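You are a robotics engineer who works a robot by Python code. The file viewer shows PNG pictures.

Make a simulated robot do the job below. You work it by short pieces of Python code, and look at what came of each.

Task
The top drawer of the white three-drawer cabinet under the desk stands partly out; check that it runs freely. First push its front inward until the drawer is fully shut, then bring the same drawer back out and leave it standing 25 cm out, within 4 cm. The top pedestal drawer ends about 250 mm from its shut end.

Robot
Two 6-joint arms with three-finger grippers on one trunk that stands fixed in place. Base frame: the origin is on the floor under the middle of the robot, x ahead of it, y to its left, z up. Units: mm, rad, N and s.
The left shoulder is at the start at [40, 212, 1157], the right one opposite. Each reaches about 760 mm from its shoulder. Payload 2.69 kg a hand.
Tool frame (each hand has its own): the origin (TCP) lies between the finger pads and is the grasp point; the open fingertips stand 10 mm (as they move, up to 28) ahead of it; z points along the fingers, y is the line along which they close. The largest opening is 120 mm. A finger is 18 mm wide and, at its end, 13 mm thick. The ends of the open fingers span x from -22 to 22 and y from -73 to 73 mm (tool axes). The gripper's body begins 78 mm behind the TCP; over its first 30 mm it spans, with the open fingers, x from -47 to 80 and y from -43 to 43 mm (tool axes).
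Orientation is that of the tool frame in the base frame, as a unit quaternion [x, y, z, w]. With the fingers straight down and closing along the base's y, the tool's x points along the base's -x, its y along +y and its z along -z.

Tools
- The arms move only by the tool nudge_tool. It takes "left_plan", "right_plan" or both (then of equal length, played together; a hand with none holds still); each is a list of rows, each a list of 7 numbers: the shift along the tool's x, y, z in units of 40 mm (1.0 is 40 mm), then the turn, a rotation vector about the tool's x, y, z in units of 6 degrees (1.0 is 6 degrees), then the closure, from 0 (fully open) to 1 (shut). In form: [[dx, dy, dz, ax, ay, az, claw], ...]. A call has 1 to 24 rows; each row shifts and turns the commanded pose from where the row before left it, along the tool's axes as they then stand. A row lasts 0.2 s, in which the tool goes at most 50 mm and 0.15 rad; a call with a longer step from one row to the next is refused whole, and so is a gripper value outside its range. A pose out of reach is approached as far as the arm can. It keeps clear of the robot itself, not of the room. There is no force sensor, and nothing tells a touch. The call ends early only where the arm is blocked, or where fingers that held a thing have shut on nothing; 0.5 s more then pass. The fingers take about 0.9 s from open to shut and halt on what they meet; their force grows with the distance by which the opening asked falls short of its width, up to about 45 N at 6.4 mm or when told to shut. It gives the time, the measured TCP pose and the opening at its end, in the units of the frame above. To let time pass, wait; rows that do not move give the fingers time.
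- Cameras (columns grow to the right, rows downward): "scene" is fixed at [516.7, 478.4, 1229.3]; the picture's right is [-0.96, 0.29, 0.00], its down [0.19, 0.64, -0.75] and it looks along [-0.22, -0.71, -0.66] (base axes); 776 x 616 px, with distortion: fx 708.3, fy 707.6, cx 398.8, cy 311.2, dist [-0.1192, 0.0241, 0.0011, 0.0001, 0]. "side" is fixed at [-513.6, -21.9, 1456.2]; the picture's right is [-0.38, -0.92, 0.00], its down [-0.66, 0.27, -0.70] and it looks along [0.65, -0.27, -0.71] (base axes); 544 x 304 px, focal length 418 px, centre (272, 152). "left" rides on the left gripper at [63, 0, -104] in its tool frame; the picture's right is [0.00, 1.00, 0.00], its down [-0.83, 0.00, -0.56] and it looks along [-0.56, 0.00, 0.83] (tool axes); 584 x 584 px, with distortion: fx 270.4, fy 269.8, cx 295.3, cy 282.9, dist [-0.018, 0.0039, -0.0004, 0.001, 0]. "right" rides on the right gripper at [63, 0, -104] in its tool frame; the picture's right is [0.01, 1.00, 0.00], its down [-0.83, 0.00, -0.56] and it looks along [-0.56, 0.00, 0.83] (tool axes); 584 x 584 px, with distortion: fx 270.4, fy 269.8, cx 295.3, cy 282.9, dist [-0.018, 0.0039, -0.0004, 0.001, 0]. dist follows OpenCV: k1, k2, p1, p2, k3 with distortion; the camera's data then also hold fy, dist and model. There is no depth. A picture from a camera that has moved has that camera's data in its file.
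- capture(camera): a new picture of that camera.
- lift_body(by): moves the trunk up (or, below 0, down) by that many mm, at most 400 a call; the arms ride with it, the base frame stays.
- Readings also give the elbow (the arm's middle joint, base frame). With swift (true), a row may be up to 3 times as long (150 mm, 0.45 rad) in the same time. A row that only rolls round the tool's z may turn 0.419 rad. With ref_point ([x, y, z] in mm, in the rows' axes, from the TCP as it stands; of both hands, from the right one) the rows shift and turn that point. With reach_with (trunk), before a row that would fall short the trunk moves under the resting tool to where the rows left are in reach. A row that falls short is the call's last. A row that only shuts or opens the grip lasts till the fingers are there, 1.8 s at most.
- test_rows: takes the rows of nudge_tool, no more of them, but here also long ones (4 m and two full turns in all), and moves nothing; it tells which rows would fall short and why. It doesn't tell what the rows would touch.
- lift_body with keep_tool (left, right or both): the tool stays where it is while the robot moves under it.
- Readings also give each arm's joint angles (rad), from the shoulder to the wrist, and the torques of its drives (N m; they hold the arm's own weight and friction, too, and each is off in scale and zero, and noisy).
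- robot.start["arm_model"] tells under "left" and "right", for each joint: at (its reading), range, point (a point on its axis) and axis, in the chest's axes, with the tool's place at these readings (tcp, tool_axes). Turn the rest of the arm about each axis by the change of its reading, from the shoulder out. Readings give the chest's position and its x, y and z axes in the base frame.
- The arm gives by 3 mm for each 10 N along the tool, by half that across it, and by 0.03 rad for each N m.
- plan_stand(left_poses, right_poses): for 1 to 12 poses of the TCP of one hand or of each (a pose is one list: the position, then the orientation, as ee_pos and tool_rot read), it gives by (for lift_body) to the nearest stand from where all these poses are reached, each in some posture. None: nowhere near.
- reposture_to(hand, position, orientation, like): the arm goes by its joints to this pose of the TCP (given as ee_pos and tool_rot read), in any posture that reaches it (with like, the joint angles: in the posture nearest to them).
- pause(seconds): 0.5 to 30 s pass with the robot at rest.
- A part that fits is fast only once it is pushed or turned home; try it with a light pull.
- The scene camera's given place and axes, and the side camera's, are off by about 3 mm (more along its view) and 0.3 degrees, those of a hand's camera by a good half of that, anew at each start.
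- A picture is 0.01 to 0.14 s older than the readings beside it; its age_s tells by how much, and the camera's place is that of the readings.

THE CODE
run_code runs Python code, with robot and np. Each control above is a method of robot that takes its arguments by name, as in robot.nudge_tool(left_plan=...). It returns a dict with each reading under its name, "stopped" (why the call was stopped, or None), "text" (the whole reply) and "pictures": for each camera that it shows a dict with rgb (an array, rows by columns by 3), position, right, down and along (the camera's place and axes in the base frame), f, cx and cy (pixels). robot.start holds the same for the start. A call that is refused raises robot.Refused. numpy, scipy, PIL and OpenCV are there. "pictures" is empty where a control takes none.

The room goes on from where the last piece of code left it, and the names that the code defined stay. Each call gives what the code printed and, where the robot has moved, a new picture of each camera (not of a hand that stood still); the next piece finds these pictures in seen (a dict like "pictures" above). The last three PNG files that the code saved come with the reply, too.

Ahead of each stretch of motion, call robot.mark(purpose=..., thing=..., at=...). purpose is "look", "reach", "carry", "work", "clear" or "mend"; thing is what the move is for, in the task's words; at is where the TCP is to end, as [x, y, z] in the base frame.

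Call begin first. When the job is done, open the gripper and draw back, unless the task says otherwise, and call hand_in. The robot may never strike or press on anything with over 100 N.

Request:
begin()

```text
The code runs in /workdir/runs/start0.
clock: 0.0
left_ee_pos: [356.0, 212.5, 730.0]
left_tool_rot: [-0.001, 1.0, 0.0, 0.0]
left_finger_gap: 120.1
left_joint angles: [0.209, 0.0, 0.0, 1.798, 0.0, -2.009, 0.0]
left_joint torques: [8.82, -0.4, 0.56, 4.14, -0.04, 0.03, -0.08]
left_elbow: [127.8, 210.8, 875.6]
right_ee_pos: [256.7, -352.9, 732.3]
right_tool_rot: [0.0, 1.0, 0.0, 0.0]
right_finger_gap: 119.8
right_joint angles: [-0.204, 0.733, 0.0, 2.037, 0.723, -1.717, 0.309]
right_joint torques: [4.03, 7.18, -0.02, 3.36, 0.02, -0.01, 0.02]
right_elbow: [21.6, -407.9, 938.2]
trunk travel left (down, up): [-283.0, 214.0]
chest position: [-0.5, 0.6, 1157.2]
chest axes: [[1.0, 0.0, -0.0001], [0.0, 1.0, 0.0001], [0.0001, -0.0001, 1.0]]
at 0 s; pictures: scene, right, left, side
```

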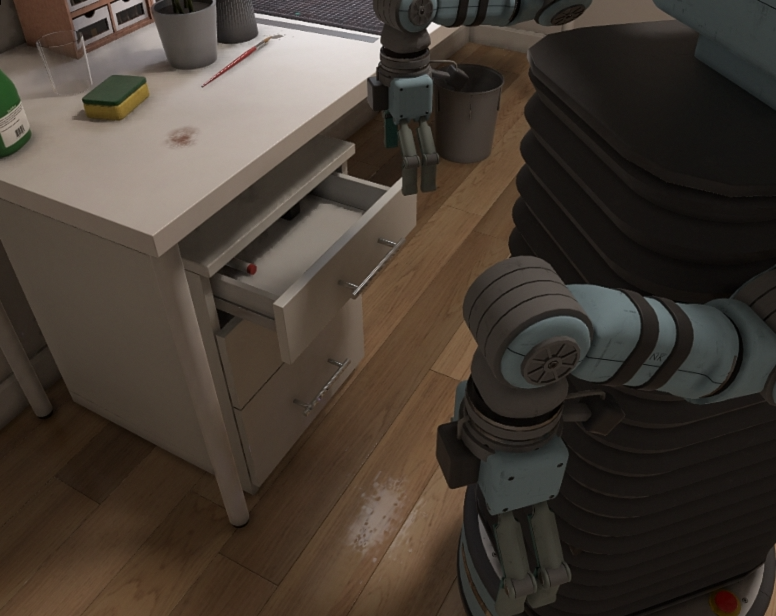

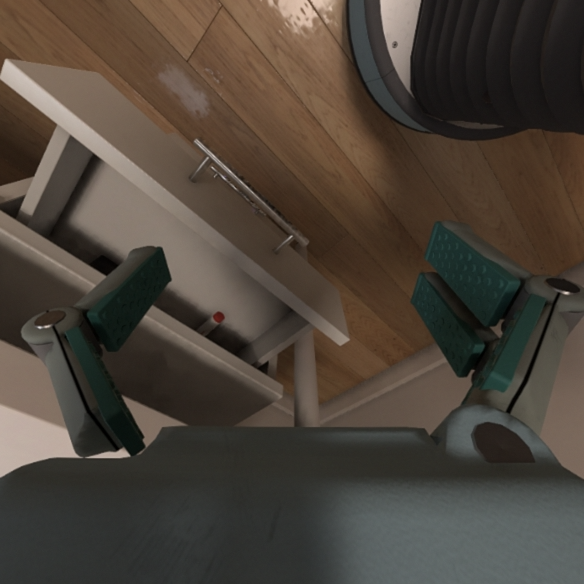

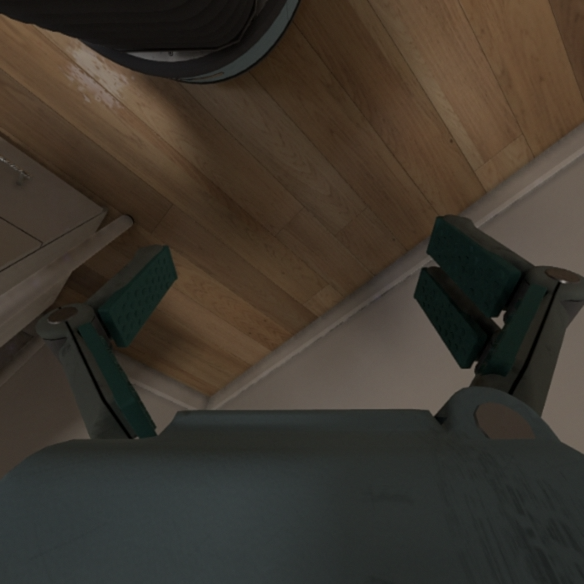

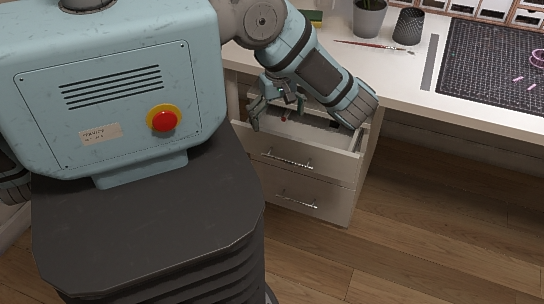

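```python
from PIL import Image
import cv2
print(robot.start.keys())
P=robot.start['pictures']
for k,v in P.items():
    print(k,{a:b for a,b in v.items() if a!='rgb'})
    Image.fromarray(v['rgb']).save(f's_{k}.png')
def crop(p,box,s,name,grid=None):
    im=Image.fromarray(p['rgb']).crop(box); im=im.resize((im.width*s,im.height*s),Image.BICUBIC)
    a=np.array(im).astype(float); a=255*(a/255)**0.7
    Image.fromarray(a.astype(np.uint8)).save(name)
crop(P['scene'],(190,130,440,430),4,'c1.png')
crop(P['right'],(0,40,370,410),3,'c2.png')
crop(P['side'],(210,80,400,240),5,'c3.png')
print(robot.start['arm_model'])
```

```text
dict_keys(['stopped', 'text', 'clock', 'left_ee_pos', 'left_tool_rot', 'left_finger_gap', 'left_joint angles', 'left_joint torques', 'left_elbow', 'right_ee_pos', 'right_tool_rot', 'right_finger_gap', 'right_joint angles', 'right_joint torques', 'right_elbow', 'trunk travel left (down, up)', 'chest position', 'chest axes', 'pictures', 'arm_model'])
scene {'position': array([ 516.7,  478.4, 1229.3]), 'right': array([-0.9565,  0.2916,  0.    ]), 'down': array([ 0.1937,  0.6354, -0.7475]), 'along': array([-0.218 , -0.715 , -0.6643]), 'f': 708.3, 'cx': 398.8, 'cy': 311.2, 'fy': 707.6, 'dist': array([-1.192e-01,  2.410e-02,  1.100e-03,  1.000e-04,  0.000e+00]), 'model': 'radial', 'age_s': 0.095}
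right {'position': array([ 192.9, -353.1,  834.7]), 'right': array([-4.9e-03,  1.0e+00, -3.0e-04]), 'down': array([0.8322, 0.0042, 0.5543]), 'along': array([ 0.5544,  0.0025, -0.8322]), 'f': 270.4, 'cx': 295.3, 'cy': 282.9, 'fy': 269.8, 'dist': array([-0.018 ,  0.0039, -0.0004,  0.001 ,  0.    ]), 'model': 'radial', 'age_s': 0.033}
left {'position': array([293. , 213.1, 835.4]), 'right': array([0.0048, 1.    , 0.0035]), 'down': array([ 0.8306, -0.006 ,  0.5569]), 'along': array([ 5.569e-01,  3.000e-04, -8.306e-01]), 'f': 270.4, 'cx': 295.3, 'cy': 282.9, 'fy': 269.8, 'dist': array([-0.018 ,  0.0039, -0.0004,  0.001 ,  0.    ]), 'model': 'radial', 'age_s': 0.047}
side {'position': array([-513.6,  -21.9, 1456.2]), 'right': array([-0.3836, -0.9235,  0.    ]), 'down': array([-0.6589,  0.2737, -0.7006]), 'along': array([ 0.647 , -0.2688, -0.7135]), 'f': 417.6, 'cx': 272.0, 'cy': 152.0, 'age_s': 0.061}
{'left': {'at': [0.20961, 0.0, 0.0, 1.79839, 0.0, -2.008, 0.0], 'range': [[-1.15192, 2.96706], [-0.40143, 2.56563], [0.0, 0.0], [0.03491, 2.51327], [-2.86234, 2.86234], [-2.00713, 2.00713], [-3.00197, 3.00197]], 'point': [[39.9, 147.5, 0.1], [39.9, 212.2, 0.1], [58.2, 212.2, -85.9], [128.0, 212.2, -280.8], [209.0, 212.2, -273.6], [356.1, 212.2, -204.8], [356.1, 212.2, -259.8]], 'axis': [[0.0, -1.0, 0.0001], [0.9781, 0.0, 0.2082], [0.0, 0.0, 0.0], [0.0, -1.0, 0.0001], [-0.9059, 0.0, -0.4235], [0.0, -1.0, 0.0001], [0.0, 0.0001, 1.0]], 'slides': [False, False, False, False, False, False, False], 'tcp': [356.1, 212.1, -425.2], 'tool_axes': [[-1.0, 0.0, 0.0], [0.0, 1.0, -0.0001], [0.0, -0.0001, -1.0]]}, 'right': {'at': [-0.20473, 0.73286, 0.0, 2.0375, 0.72344, -1.7174, 0.30857], 'range': [[-1.15192, 2.96706], [-0.40143, 2.56563], [0.0, 0.0], [0.03491, 2.51327], [-2.86234, 2.86234], [-2.00713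, 2.00713], [-3.00197, 3.00197]], 'point': [[39.9, -147.3, 0.1], [39.9, -211.9, 0.1], [26.6, -270.8, -63.9], [22.7, -408.1, -218.8], [103.2, -401.6, -228.2], [256.3, -352.7, -204.5], [256.3, -352.8, -259.5]], 'axis': [[0.0, -1.0, 0.0001], [-0.9791, 0.0, 0.2032], [0.0, 0.0, 0.0], [0.136, -0.7432, 0.6551], [0.9424, 0.301, 0.1459], [0.3042, -0.9526, 0.0003], [-0.0001, -0.0004, -1.0]], 'slides': [False, False, False, False, False, False, False], 'tcp': [256.3, -352.8, -424.9], 'tool_axes': [[-1.0, -0.0006, 0.0001], [-0.0006, 1.0, -0.0004], [-0.0001, -0.0004, -1.0]]}}
at 0 s; pictures: c1.png, c2.png, c3.png
```

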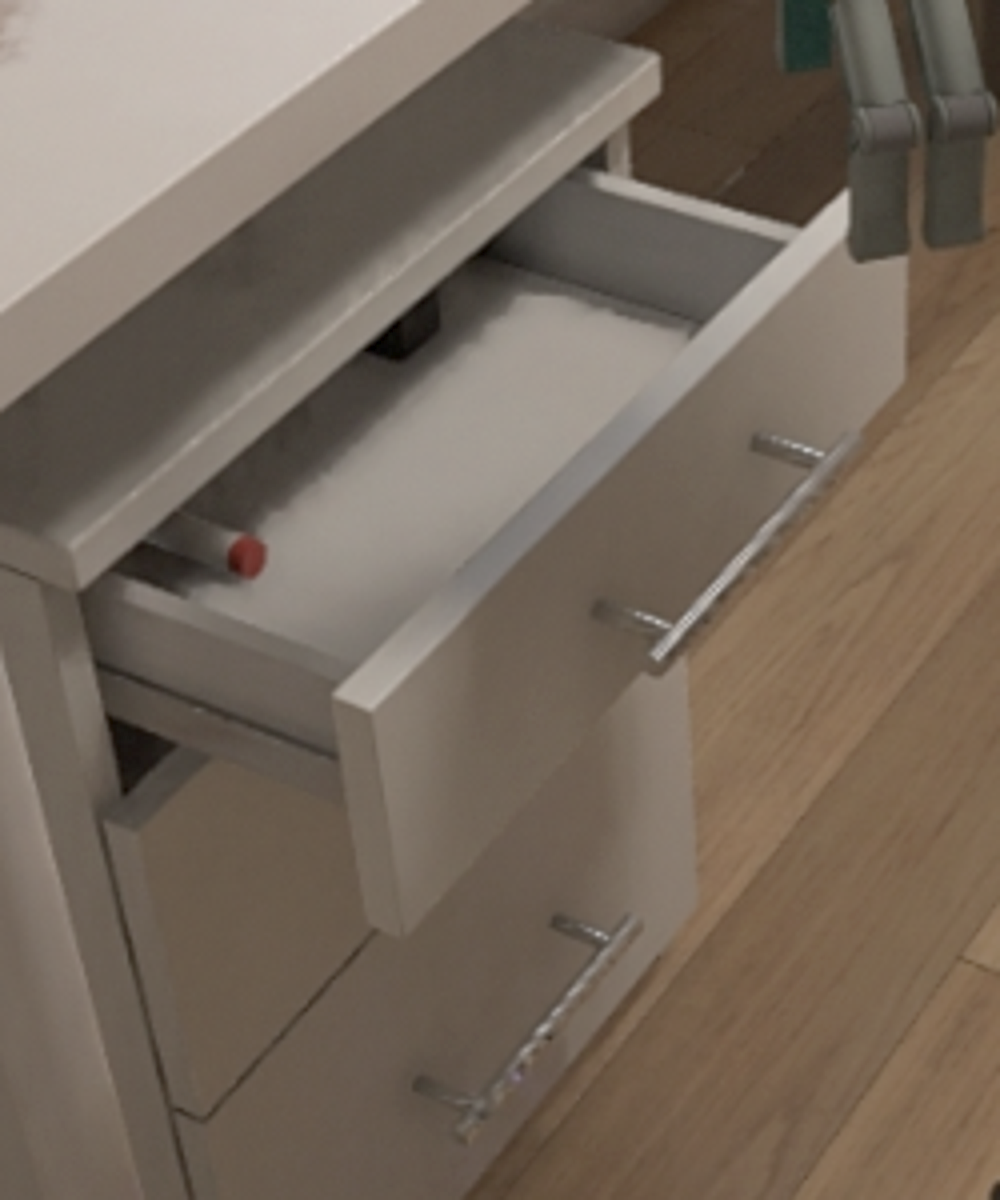

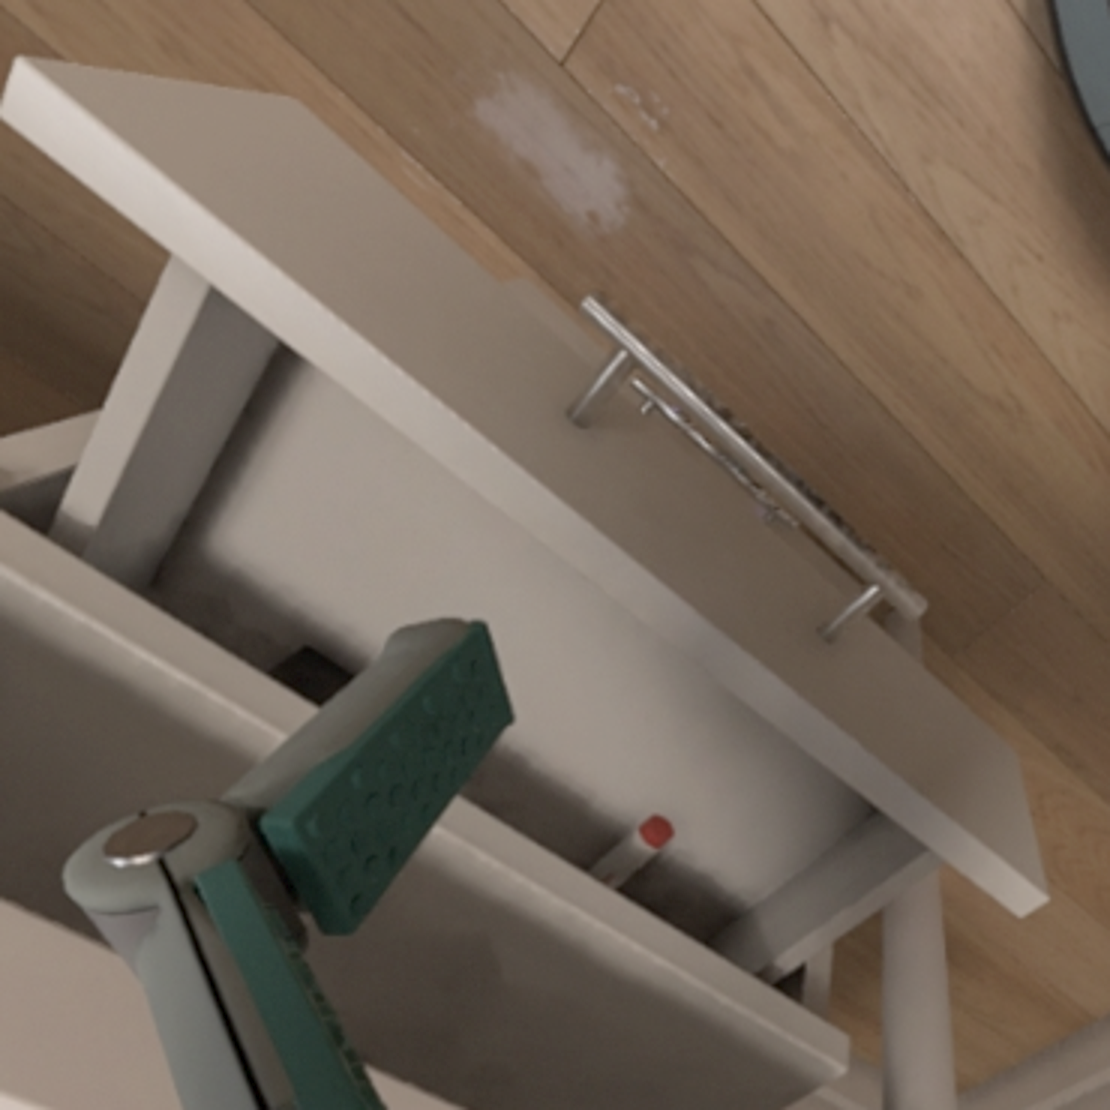

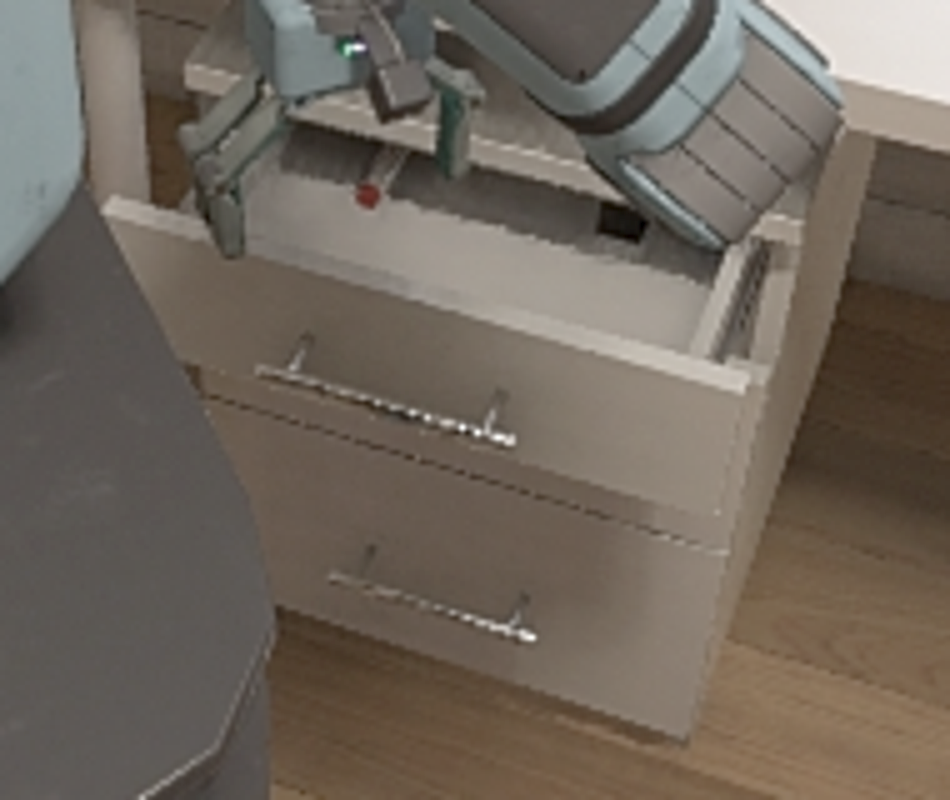

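```python
def ray(p,uv):
    K=np.array([[p['f'],0,p['cx']],[0,p.get('fy',p['f']),p['cy']],[0,0,1]])
    d=np.array(p.get('dist',np.zeros(5)),float)
    x=cv2.undistortPoints(np.array([[uv]],float),K,d)[0,0]
    r=x[0]*np.array(p['right'])+x[1]*np.array(p['down'])+np.array(p['along'])
    return np.array(p['position'],float),r/np.linalg.norm(r)
def proj(p,X):
    K=np.array([[p['f'],0,p['cx']],[0,p.get('fy',p['f']),p['cy']],[0,0,1]])
    d=np.array(p.get('dist',np.zeros(5)),float)
    X=np.atleast_2d(X)-p['position']
    Xc=X@np.array([p['right'],p['down'],p['along']]).T
    return cv2.projectPoints(Xc,np.zeros(3),np.zeros(3),K,d)[0][:,0]
def tri(obs):
    A=np.zeros((3,3));b=np.zeros(3);R=[ray(p,uv) for p,uv in obs]
    for o,r in R:
        M=np.eye(3)-np.outer(r,r);A+=M;b+=M@o
    X=np.linalg.solve(A,b)
    return X,[round(float(np.linalg.norm(np.cross(X-o,r))),1) for o,r in R]
def onz(p,uv,z):
    o,r=ray(p,uv);return o+r*(z-o[2])/r[2]
S=lambda u,v:(P['scene'],(190+(u+.5)/4-.5,130+(v+.5)/4-.5))
Rr=lambda u,v:(P['right'],(0+(u+.5)/3-.5,40+(v+.5)/3-.5))
D=lambda u,v:(P['side'],(210+(u+.5)/5-.5,80+(v+.5)/5-.5))
pts={'hL':[S(655,662),Rr(922,610),D(258,371)],'hR':[S(857,436),Rr(588,301),D(515,440)],
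'postL':[S(600,609),Rr(826,634),D(308,340)],'postR':[S(758,441),Rr(575,417),D(502,395)],
'topoutL':[S(372,712),Rr(1048,897),D(104,213)],'topinL':[S(335,692),Rr(1022,916),D(112,197)],
'topoutR':[Rr(20,57),D(745,391)],'botL':[S(403,935),Rr(1020,757)],'botR':[S(905,380),Rr(298,98),D(718,517)],
'cabtopL':[S(72,548),Rr(845,1068),D(187,68)],'cabtopR':[S(660,55),D(800,222)],
'h3L':[S(465,1135),D(330,577)],'h3R':[S(638,920),D(535,637)],'d23R':[S(697,905),D(727,553)]}
T={}
for k,o in pts.items():
    X,e=tri(o);T[k]=X;print(k,X.round(1),e)
for a,b in [('hL','hR'),('topoutL','topoutR'),('botL','botR'),('cabtopL','cabtopR'),('postL','postR')]:
    d=T[a]-T[b];print(a,np.linalg.norm(d),np.degrees(np.arctan2(d[1],d[0])))
```

```text
hL [ 340.2 -338.9  521.9] [0.6, 1.2, 1.2]
hR [ 223.2 -457.8  523.7] [1.2, 2.3, 3.0]
postL [ 353.1 -379.   520.6] [0.3, 0.6, 0.7]
postR [ 262.8 -470.2  520.4] [0.5, 1.2, 1.6]
topoutL [ 455.7 -280.8  576. ] [0.9, 1.1, 1.8]
topinL [ 466.4 -291.1  578.1] [0.3, 1.4, 1.1]
topoutR [ 164.1 -574.3  575.9] [2.8, 2.8]
botL [ 456.5 -277.6  466.1] [0.0, 0.0]
botR [ 163.  -572.3  464.3] [0.6, 3.1, 3.7]
cabtopL [ 547.3 -372.3  600.5] [0.4, 0.9, 0.5]
cabtopR [ 254.  -663.5  604.2] [1.2, 1.2]
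h3L [ 429.2 -428.8  169.7] [0.2, 0.2]
h3R [ 313.7 -549.   169.7] [2.2, 2.2]
d23R [ 290.6 -663.9  148.6] [73.0, 73.0]
hL 166.86793808799368 45.44565086363027
topoutL 413.8087121404642 45.185738738599795
botL 415.9213157506033 45.13000126666999
cabtopL 413.401566815342 44.78905441113631
postL 128.38434679019505 45.298361968406475
at 0 s; pictures: none, as the robot has not moved
```

```python
ang=np.radians(45.2);t=np.array([np.cos(ang),np.sin(ang),0]);n=np.array([-np.sin(ang),np.cos(ang),0]);ez=np.array([0,0,1.])
def tn(X):return np.array([X@t,X@n,X[2]]).round(1)
def W(a,b,c):return a*t+b*n+c*ez
for k in T:print(k,tn(T[k]))
crop(P['scene'],(0,0,776,616),2,'c1.png')
crop(P['side'],(0,0,544,304),3,'c2.png')
crop(P['right'],(0,0,584,584),2,'c3.png')
```

```text
hL [  -0.7 -480.2  521.9]
hR [-167.6 -480.9  523.7]
postL [ -20.1 -517.6  520.6]
postR [-148.5 -517.8  520.4]
topoutL [ 121.9 -521.2  576. ]
topinL [ 122.1 -536.1  578.1]
topoutR [-291.9 -521.1  575.9]
botL [ 124.7 -519.5  466.1]
botR [-291.2 -519.   464.3]
cabtopL [ 121.5 -650.7  600.5]
cabtopR [-291.9 -647.7  604.2]
h3L [  -1.8 -606.6  169.7]
h3R [-168.5 -609.4  169.7]
d23R [-266.3 -674.   148.6]
at 0 s; pictures: c1.png, c2.png, c3.png
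```

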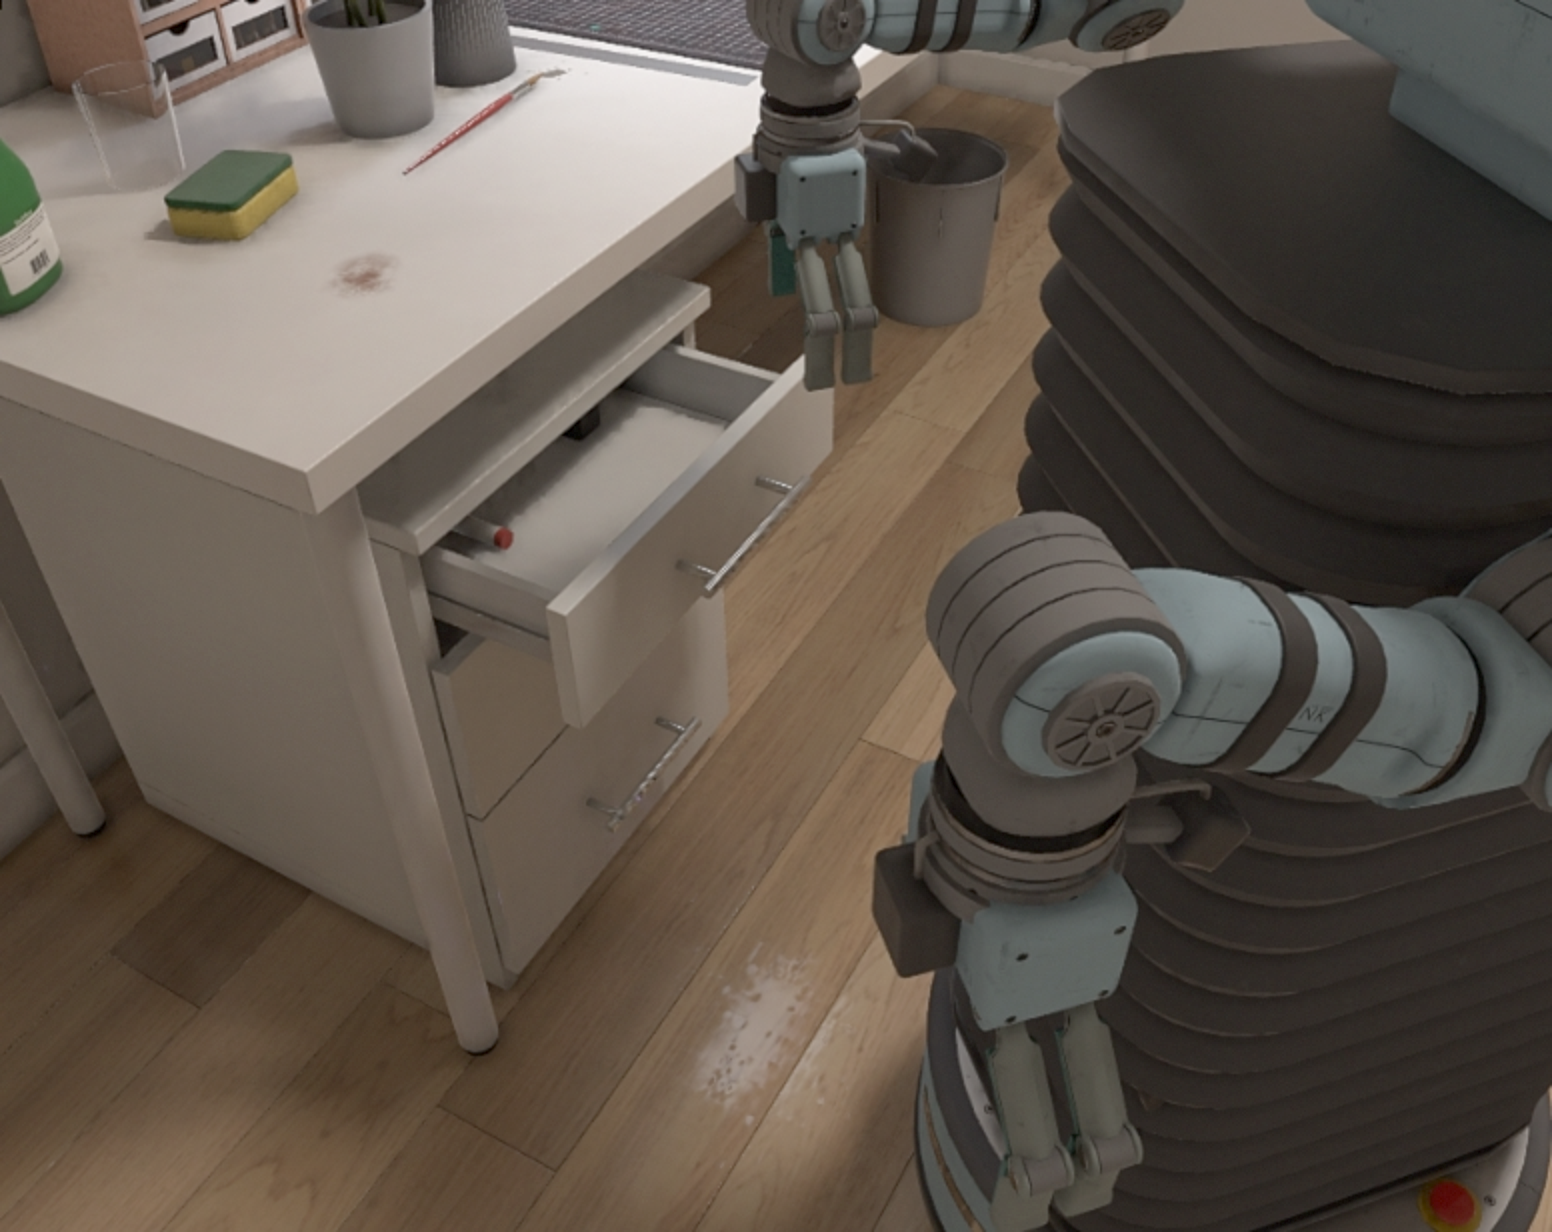

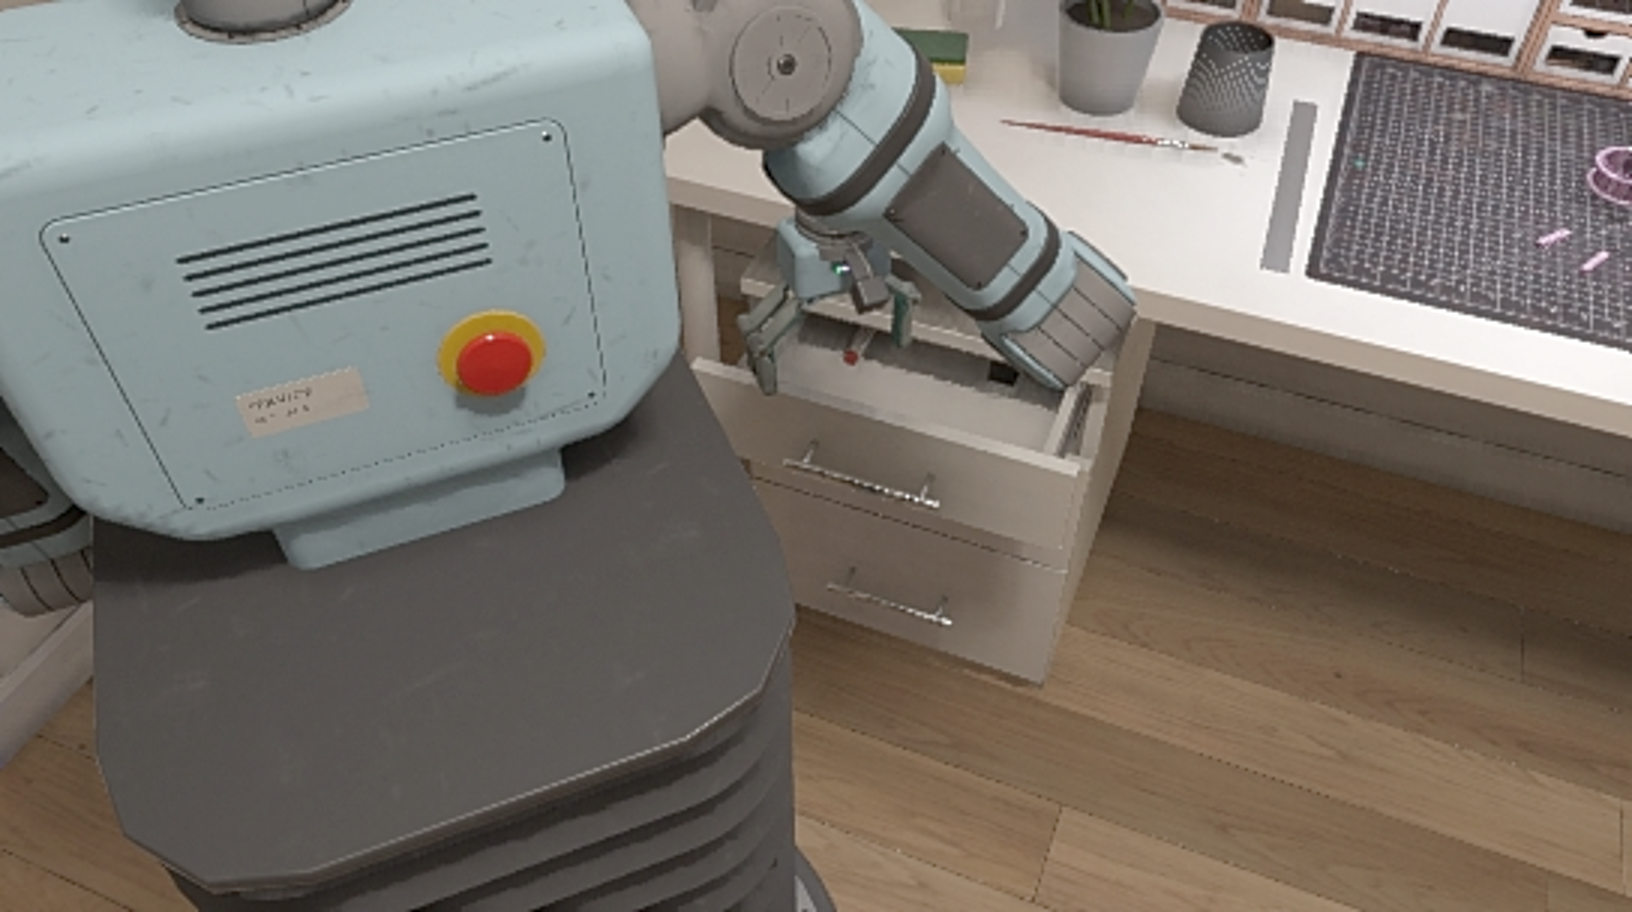

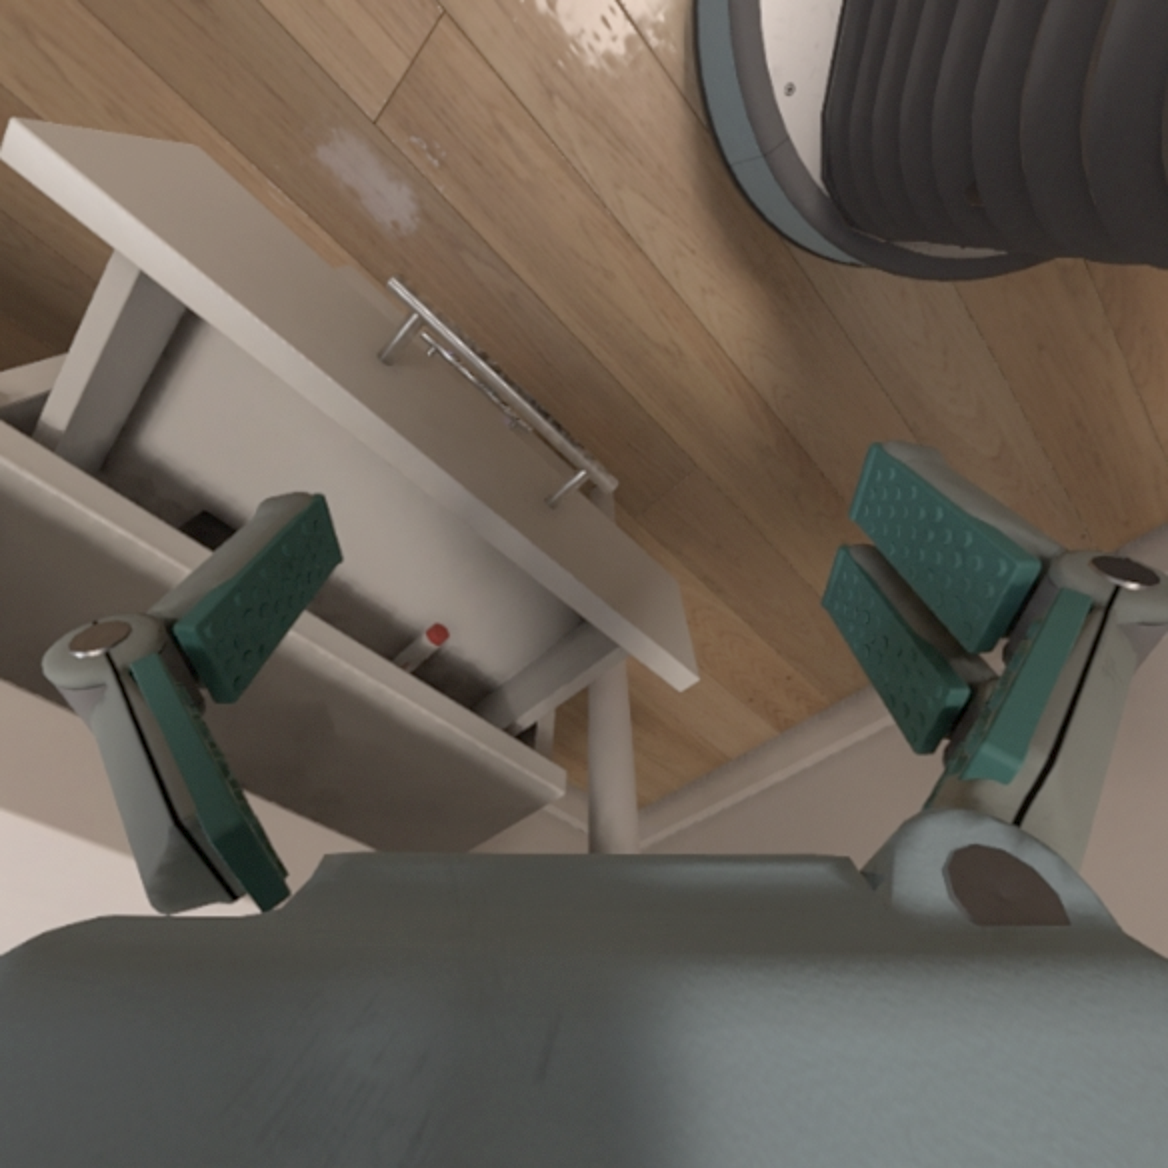

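```python
S2=lambda u,v:(P['scene'],((u+.5)/2-.5,(v+.5)/2-.5))
R2=lambda u,v:(P['right'],((u+.5)/2-.5,(v+.5)/2-.5))
D2=lambda u,v:(P['side'],((u+.5)/3-.5,(v+.5)/3-.5))
print('brush',tri([S2(403,174),D2(1001,122)]))
for z in (700,720,730,740,750):
    print(z,[tn(onz(*q,z)) for q in (S2(308,471),S2(730,157),D2(668,176),D2(1630,402),R2(0,808),R2(130,853))])
for z in (680,690,700,710):
    print('under',z,[tn(onz(*q,z)) for q in (S2(317,514),S2(730,200),D2(672,203),D2(1630,437),R2(0,680),R2(380,850))])
for z in (900,940,960,980):
    print('bellow',z,[onz(*q,z).round()[:2] for q in (S2(1058,103),S2(1095,70),S2(1335,360),S2(1465,392),D2(790,590),D2(755,690),D2(690,735),D2(300,872),D2(210,885),D2(125,835),D2(683,355))])
from scipy.spatial.transform import Rotation as Rot, Slerp
def Rt(th,yaw=0):
    th=np.radians(th)
    z=-n*np.sin(th)-ez*np.cos(th);y=n*np.cos(th)-ez*np.sin(th);x=np.cross(y,z)
    return Rot.from_matrix(np.array([x,y,z]).T)*Rot.from_rotvec([0,np.radians(yaw),0])
for th in (15,20,25,30,35,40,45,55):
    q=list(Rt(th).as_quat())
    poses=[list(W(-84,b,522))+q for b in (-630,-480,-358)]+[list(W(-84,-358,522)-60*Rt(th).as_matrix()[:,2])+q]
    try:
        r=robot.plan_stand(right_poses=poses);print(th,r['text'])
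    except Exception as e:print(th,e)
```

```text
brush (array([ 508.12449561, -658.07650165,  753.62252801]), [1.4, 1.4])
700 [array([ 194. , -659.9,  700. ]), array([-361.6, -662.6,  700. ]), array([ 214.9, -672.6,  700. ]), array([-735.9, -673.5,  700. ]), array([-144.2, -724. ,  700. ]), array([ -89.8, -720.8,  700. ])]
720 [array([ 213.3, -636.1,  720. ]), array([-321.3, -638.7,  720. ]), array([ 199.3, -645.6,  720. ]), array([-726.4, -646.4,  720. ]), array([-139.8, -673.8,  720. ]), array([ -93.5, -671.1,  720. ])]
730 [array([ 222.9, -624.2,  730. ]), array([-301.2, -626.7,  730. ]), array([ 191.4, -632. ,  730. ]), array([-721.7, -632.9,  730. ]), array([-137.6, -648.7,  730. ]), array([ -95.3, -646.2,  730. ])]
740 [array([ 232.5, -612.3,  740. ]), array([-281.1, -614.7,  740. ]), array([ 183.6, -618.5,  740. ]), array([-716.9, -619.4,  740. ]), array([-135.4, -623.6,  740. ]), array([ -97.2, -621.3,  740. ])]
750 [array([ 242.1, -600.4,  750. ]), array([-261. , -602.8,  750. ]), array([ 175.8, -605. ,  750. ]), array([-712.2, -605.9,  750. ]), array([-133.2, -598.4,  750. ]), array([ -99. , -596.4,  750. ])]
under 680 [array([ 208.6, -644.5,  680. ]), array([-319.2, -638.7,  680. ]), array([ 202.6, -654.2,  680. ]), array([-743.5, -650.9,  680. ]), array([-172.9, -669.7,  680. ]), array([   8.1, -668.1,  680. ])]
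under 690 [array([ 217.6, -633.3,  690. ]), array([-300.5, -627.6,  690. ]), array([ 195.1, -641.3,  690. ]), array([-738.7, -638. ,  690. ]), array([-169.1, -651.4,  690. ]), array([ 1.000e-01, -6.498e+02,  6.900e+02])]
under 700 [array([ 226.6, -622.1,  700. ]), array([-281.9, -616.5,  700. ]), array([ 187.7, -628.3,  700. ]), array([-734. , -625.1,  700. ]), array([-165.4, -633. ,  700. ]), array([  -7.8, -631.6,  700. ])]
under 710 [array([ 235.6, -610.9,  710. ]), array([-263.3, -605.4,  710. ]), array([ 180.2, -615.4,  710. ]), array([-729.3, -612.2,  710. ]), array([-161.6, -614.6,  710. ]), array([ -15.7, -613.3,  710. ])]
bellow 900 [array([ 113., -293.]), array([  64., -340.]), array([122.,  23.]), array([79., 62.]), array([-100., -177.]), array([-155., -135.]), array([-168.,  -95.]), array([-168.,   97.]), array([-159.,  137.]), array([-117.,  173.]), array([ 115., -185.])]
bellow 940 [array([ 162., -199.]), array([ 119., -241.]), array([170.,  78.]), array([133., 113.]), array([-130., -166.]), array([-181., -127.]), array([-193.,  -90.]), array([-193.,   89.]), array([-184.,  126.]), array([-145.,  159.]), array([  70., -173.])]
bellow 960 [array([ 187., -153.]), array([ 147., -191.]), array([194., 106.]), array([159., 138.]), array([-145., -160.]), array([-194., -123.]), array([-205.,  -87.]), array([-206.,   85.]), array([-197.,  120.]), array([-159.,  152.]), array([  47., -167.])]
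bellow 980 [array([ 211., -106.]), array([ 174., -141.]), array([218., 133.]), array([186., 163.]), array([-160., -155.]), array([-207., -119.]), array([-218.,  -85.]), array([-218.,   80.]), array([-210.,  114.]), array([-174.,  145.]), array([  24., -161.])]
15 by: None
20 by: -100.0
25 by: -100.0
30 by: -100.0
35 by: -100.0
40 by: None
45 by: None
55 by: None
at 0 s; pictures: scene, side
```

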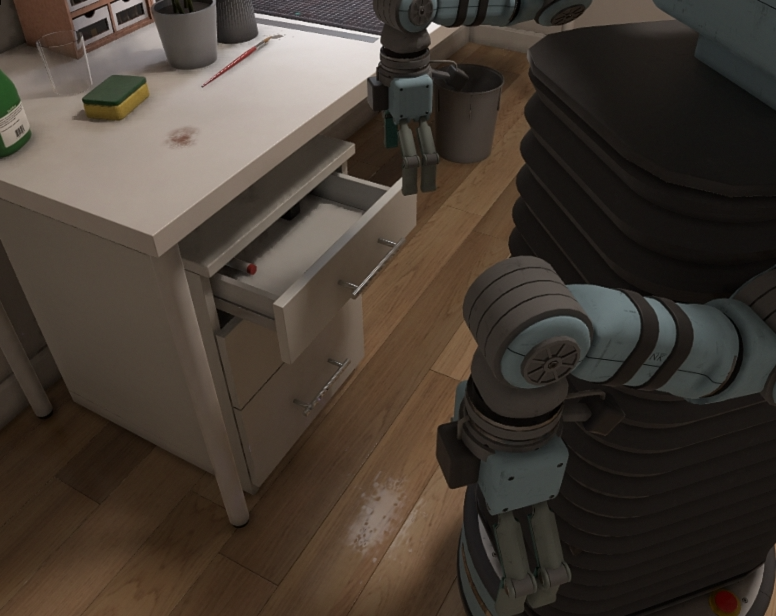

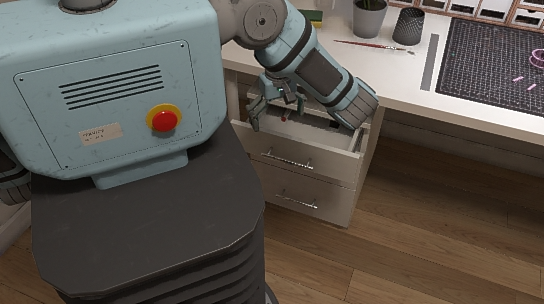

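```python
from scipy.optimize import least_squares
M=robot.start['arm_model']['right']
def fk(q,cz):
    R=np.eye(3);p=np.zeros(3);pts=[]
    for i in range(7):
        a=np.array(M['axis'][i]);c=np.array(M['point'][i]);pts.append(R@c+p+[0,0,cz])
        if np.linalg.norm(a)<.5:continue
        Ri=Rot.from_rotvec(a/np.linalg.norm(a)*(q[i]-M['at'][i])).as_matrix()
        p=p+R@(c-Ri@c);R=R@Ri
    return R@np.array(M['tcp'])+p+[0,0,cz],R@np.array(M['tool_axes']).T,pts
idx=[0,1,3,4,5,6]
def ik(X,R,cz,q0):
    def f(v):
        q=np.zeros(7);q[idx]=v;p,r,_=fk(q,cz)
        return np.r_[p-X,300*(Rot.from_matrix(r).inv()*R).as_rotvec()]
    s=least_squares(f,np.array(q0)[idx]);q=np.zeros(7);q[idx]=s.x
    return q,np.linalg.norm(s.fun)
print(M['range'])
for dz in (-100,-120,-140):
  for th in (25,30):
    print('dz',dz,'th',th);q=M['at']
    for X in [W(-84,-440,580),W(-84,-472,524),W(-84,-550,524),W(-84,-612,524),W(-84,-480,524),W(-84,-358,524),W(-84,-330,570),W(-84,-330,640)]:
        q,e=ik(X,Rt(th),1157.2+dz,q);pt=fk(q,1157.2+dz)[2]
        print(tn(X),q[idx].round(2),round(e,1),'elbow',pt[3].round(),tn(pt[3])[1],'wrist',pt[5].round(),tn(pt[5])[1])
```

```text
[[-1.15192, 2.96706], [-0.40143, 2.56563], [0.0, 0.0], [0.03491, 2.51327], [-2.86234, 2.86234], [-2.00713, 2.00713], [-3.00197, 3.00197]]
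dz -100 th 25
[ -84. -440.  580.] [-0.45  0.46  2.05  0.04 -1.32 -0.54] 0.0 elbow [ -49. -342.  808.] -206.1 wrist [ 187. -304.  780.] -346.9
[ -84. -472.  524.] [-0.33  0.41  1.72  0.04 -1.11 -0.61] 0.0 elbow [ -20. -330.  794.] -218.0 wrist [ 210. -327.  724.] -378.9
[ -84. -550.  524.] [-0.11  0.51  1.45  0.19 -1.04 -0.73] 0.0 elbow [  38. -354.  799.] -276.7 wrist [ 265. -381.  724.] -456.9
[ -84. -612.  524.] [ 0.1   0.54  1.14  0.27 -0.95 -0.89] 0.0 elbow [  94. -361.  809.] -321.1 wrist [ 309. -425.  724.] -518.9
[ -84. -480.  524.] [-0.31  0.43  1.7   0.05 -1.1  -0.62] 0.0 elbow [ -15. -333.  795.] -224.5 wrist [ 215. -332.  724.] -386.9
[ -84. -358.  524.] [-0.59  0.15  1.95 -0.24 -1.08 -0.6 ] 0.0 elbow [ -99. -256.  801.] -110.1 wrist [ 129. -246.  724.] -264.9
[ -84. -330.  570.] [-0.7   0.08  2.19 -0.28 -1.21 -0.66] 0.0 elbow [-127. -236.  816.] -76.3 wrist [ 109. -226.  770.] -236.9
[ -84. -330.  640.] [-0.71  0.12  2.49 -0.24 -1.49 -0.71] 0.0 elbow [-130. -247.  819.] -82.3 wrist [ 109. -226.  840.] -236.9
dz -100 th 30
[ -84. -440.  580.] [-0.48  0.4   2.05 -0.1  -1.25 -0.53] 0.0 elbow [ -61. -325.  805.] -185.9 wrist [ 175. -292.  771.] -329.8
[ -84. -472.  524.] [-0.36  0.37  1.72 -0.09 -1.03 -0.56] 0.0 elbow [ -30. -318.  792.] -202.4 wrist [ 198. -315.  715.] -361.8
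[ -84. -550.  524.] [-0.15  0.48  1.47  0.07 -0.97 -0.66] 0.0 elbow [  28. -346.  796.] -263.5 wrist [ 253. -369.  715.] -439.8
[ -84. -612.  524.] [ 0.05  0.52  1.19  0.17 -0.88 -0.8 ] 0.0 elbow [  81. -356.  804.] -308.5 wrist [ 297. -413.  715.] -501.8
[ -84. -480.  524.] [-0.34  0.38  1.7  -0.08 -1.03 -0.57] 0.0 elbow [ -25. -322.  792.] -209.1 wrist [ 203. -320.  715.] -369.8
[ -84. -358.  524.] [-0.62  0.09  1.93 -0.37 -0.98 -0.56] 0.0 elbow [-107. -240.  804.] -93.1 wrist [ 117. -234.  715.] -247.8
[ -84. -330.  570.] [-0.73  0.01  2.17 -0.4  -1.08 -0.65] 0.0 elbow [-136. -216.  821.] -55.7 wrist [  97. -214.  761.] -219.8
[ -84. -330.  640.] [-0.77  0.02  2.47 -0.36 -1.34 -0.75] 0.0 elbow [-144. -218.  827.] -51.7 wrist [  97. -214.  831.] -219.8
dz -120 th 25
[ -84. -440.  580.] [-0.45  0.5   2.13  0.07 -1.39 -0.51] 0.0 elbow [ -48. -354.  795.] -215.1 wrist [ 187. -304.  780.] -346.9
[ -84. -472.  524.] [-0.35  0.45  1.81  0.06 -1.18 -0.59] 0.0 elbow [ -24. -340.  780.] -222.3 wrist [ 210. -327.  724.] -378.9
[ -84. -550.  524.] [-0.14  0.54  1.54  0.21 -1.11 -0.7 ] 0.0 elbow [  33. -364.  785.] -279.9 wrist [ 265. -381.  724.] -456.9
[ -84. -612.  524.] [ 0.07  0.57  1.25  0.3  -1.03 -0.86] 0.0 elbow [  85. -370.  793.] -321.5 wrist [ 309. -425.  724.] -518.9
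[ -84. -480.  524.] [-0.33  0.46  1.79  0.08 -1.17 -0.6 ] 0.0 elbow [ -18. -343.  780.] -228.8 wrist [ 215. -332.  724.] -386.9
[ -84. -358.  524.] [-0.61  0.16  2.05 -0.22 -1.16 -0.61] 0.0 elbow [-103. -260.  785.] -109.9 wrist [ 129. -246.  724.] -264.9
[ -84. -330.  570.] [-0.71  0.09  2.28 -0.27 -1.28 -0.68] 0.0 elbow [-130. -239.  798.] -76.4 wrist [ 109. -226.  770.] -236.9
[ -84. -330.  640.] [-0.7   0.14  2.57 -0.23 -1.58 -0.72] 0.0 elbow [-127. -252.  798.] -87.6 wrist [ 109. -226.  840.] -236.9
dz -120 th 30
[ -84. -440.  580.] [-0.49  0.44  2.13 -0.07 -1.33 -0.51] 0.0 elbow [ -61. -336.  790.] -193.6 wrist [ 175. -292.  771.] -329.8
[ -84. -472.  524.] [-0.38  0.4   1.82 -0.07 -1.11 -0.55] 0.0 elbow [ -35. -327.  777.] -205.8 wrist [ 198. -315.  715.] -361.8
[ -84. -550.  524.] [-0.18  0.51  1.57  0.09 -1.04 -0.64] 0.0 elbow [  22. -356.  781.] -266.4 wrist [ 253. -369.  715.] -439.8
[ -84. -612.  524.] [ 0.02  0.55  1.3   0.19 -0.96 -0.78] 0.0 elbow [  73. -365.  788.] -309.1 wrist [ 297. -413.  715.] -501.8
[ -84. -480.  524.] [-0.36  0.42  1.8  -0.05 -1.1  -0.56] 0.0 elbow [ -29. -331.  777.] -212.6 wrist [ 203. -320.  715.] -369.8
[ -84. -358.  524.] [-0.64  0.1   2.02 -0.35 -1.05 -0.59] 0.0 elbow [-113. -243.  787.] -91.0 wrist [ 117. -234.  715.] -247.8
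[ -84. -330.  570.] [-0.75  0.02  2.26 -0.39 -1.15 -0.68] 0.0 elbow [-140. -216.  804.] -53.4 wrist [  97. -214.  761.] -219.8
[ -84. -330.  640.] [-0.76  0.02  2.55 -0.35 -1.42 -0.78] 0.0 elbow [-142. -219.  806.] -53.1 wrist [  97. -214.  831.] -219.8
dz -140 th 25
[ -84. -440.  580.] [-0.46  0.56  2.2   0.11 -1.46 -0.47] 0.0 elbow [ -45. -367.  782.] -226.2 wrist [ 187. -304.  780.] -346.9
[ -84. -472.  524.] [-0.36  0.49  1.9   0.09 -1.25 -0.56] 0.0 elbow [ -26. -350.  766.] -228.4 wrist [ 210. -327.  724.] -378.9
[ -84. -550.  524.] [-0.16  0.59  1.63  0.24 -1.18 -0.67] 0.0 elbow [  29. -374.  772.] -284.6 wrist [ 265. -381.  724.] -456.9
[ -84. -612.  524.] [ 0.05  0.61  1.35  0.32 -1.1  -0.83] 0.0 elbow [  79. -379.  778.] -323.6 wrist [ 309. -425.  724.] -518.9
[ -84. -480.  524.] [-0.34  0.51  1.87  0.11 -1.24 -0.57] 0.0 elbow [ -20. -354.  766.] -234.9 wrist [ 215. -332.  724.] -386.9
[ -84. -358.  524.] [-0.63  0.18  2.14 -0.2  -1.23 -0.62] 0.0 elbow [-107. -265.  768.] -111.0 wrist [ 129. -246.  724.] -264.9
[ -84. -330.  570.] [-0.72  0.1   2.37 -0.25 -1.36 -0.69] 0.0 elbow [-131. -242.  779.] -77.6 wrist [ 109. -226.  770.] -236.9
[ -84. -330.  640.] [-0.68  0.15  2.65 -0.22 -1.68 -0.73] 0.0 elbow [-121. -256.  774.] -95.1 wrist [ 109. -226.  840.] -236.9
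dz -140 th 30
[ -84. -440.  580.] [-0.49  0.48  2.21 -0.04 -1.4  -0.49] 0.0 elbow [ -59. -348.  776.] -203.3 wrist [ 175. -292.  771.] -329.8
[ -84. -472.  524.] [-0.4   0.44  1.91 -0.04 -1.18 -0.54] 0.0 elbow [ -37. -337.  762.] -210.9 wrist [ 198. -315.  715.] -361.8
[ -84. -550.  524.] [-0.2   0.55  1.66  0.12 -1.11 -0.62] 0.0 elbow [  18. -366.  767.] -270.9 wrist [ 253. -369.  715.] -439.8
[ -84. -612.  524.] [-0.    0.59  1.39  0.22 -1.03 -0.76] 0.0 elbow [  67. -375.  773.] -311.4 wrist [ 297. -413.  715.] -501.8
[ -84. -480.  524.] [-0.38  0.46  1.88 -0.02 -1.18 -0.54] 0.0 elbow [ -32. -341.  762.] -217.9 wrist [ 203. -320.  715.] -369.8
[ -84. -358.  524.] [-0.66  0.12  2.12 -0.33 -1.12 -0.61] 0.0 elbow [-117. -246.  770.] -90.2 wrist [ 117. -234.  715.] -247.8
[ -84. -330.  570.] [-0.76  0.02  2.34 -0.38 -1.22 -0.71] 0.0 elbow [-142. -217.  786.] -51.9 wrist [  97. -214.  761.] -219.8
[ -84. -330.  640.] [-0.75  0.03  2.63 -0.35 -1.51 -0.81] 0.0 elbow [-139. -220.  783.] -56.1 wrist [  97. -214.  831.] -219.8
at 0 s; pictures: none, as the robot has not moved
```

```python
TH=25;RG=Rt(TH);ax=RG.as_matrix();TT=-92
bar=W(TT,-480.5,522)
strad=bar+8*ax[:,1]-5*ax[:,2]
pre=strad-55*ax[:,2]
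print(tn(strad),tn(pre))
def rows_from(p0,R0,poses):
    rows=[];p=np.array(p0,float);R=R0
    for X,Rn,c in poses:
        d=R.inv().apply(X-p)/40;w=np.degrees((R.inv()*Rn).as_rotvec())/6
        rows.append([*map(float,d),*map(float,w),float(c)]);p=X;R=Rn
    return rows
def state(r):return np.array(r['right_ee_pos'],float),Rot.from_quat(r['right_tool_rot'])
robot.mark(purpose='reach',thing='front of the top drawer',at=[float(v) for v in strad])
r=robot.lift_body(by=-100)
print(r['text'])
p0,R0=state(r)
sl=Slerp([0,1],Rot.concatenate([R0,RG]))
N=10;poses=[]
for i in range(1,N+1):
    u=i/N;s=u*u*(3-2*u)
    X=p0+(pre-p0)*s
    poses.append((X,sl(s),min(1,u*1.4)*(1-40/120)))
rows=rows_from(p0,R0,poses)
print(np.round(rows,2))
c=1-40/120
ext=poses+[(strad,RG,c),(strad-140*n,RG,c),(strad-136*n,RG,1),(strad+114*n,RG,1),(strad+122*n,RG,c),(strad+122*n-45*ax[:,2],RG,c),(strad+122*n-45*ax[:,2]+40*ez,RG,c)]
print(robot.test_rows(right_plan=rows_from(p0,R0,ext))['text'])
```

```text
[ -92.  -471.1  523.2] [ -92.  -447.9  573. ]
clock: 1.8
left_ee_pos: [356.5, 211.8, 632.0]
left_tool_rot: [-0.001, 1.0, 0.0, 0.0]
left_finger_gap: 120.1
left_joint angles: [0.211, 0.0, 0.0, 1.798, 0.0, -2.009, 0.0]
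left_joint torques: [8.89, -0.09, 0.48, 4.04, -0.01, 0.1, -0.03]
left_elbow: [130.5, 212.0, 777.7]
right_ee_pos: [256.4, -353.4, 632.9]
right_tool_rot: [-0.001, 1.0, 0.0, 0.0]
right_finger_gap: 119.8
right_joint angles: [-0.204, 0.737, 0.0, 2.039, 0.726, -1.717, 0.309]
right_joint torques: [4.19, 6.94, 0.04, 3.22, -0.02, 0.04, -0.01]
right_elbow: [19.6, -407.2, 839.0]
trunk travel left (down, up): [-183.0, 314.0]
chest position: [0.7, -2.0, 1057.5]
chest axes: [[1.0, 0.0, 0.0], [0.0, 1.0, 0.0001], [0.0, -0.0001, 1.0]]
[[ 0.   -0.02  0.04  0.11 -0.05 -0.21  0.09]
 [ 0.01 -0.05  0.11  0.3  -0.12 -0.56  0.19]
 [ 0.02 -0.07  0.17  0.44 -0.18 -0.83  0.28]
 [ 0.03 -0.07  0.21  0.54 -0.22 -1.01  0.37]
 [ 0.05 -0.06  0.23  0.58 -0.24 -1.09  0.47]
 [ 0.06 -0.04  0.23  0.58 -0.24 -1.09  0.56]
 [ 0.06 -0.02  0.21  0.54 -0.22 -1.01  0.65]
 [ 0.06  0.    0.18  0.44 -0.18 -0.83  0.67]
 [ 0.04  0.01  0.12  0.3  -0.12 -0.56  0.67]
 [ 0.02  0.01  0.04  0.11 -0.05 -0.21  0.67]]
every row is in reach
at 2 s; pictures: scene, right, left, side
```

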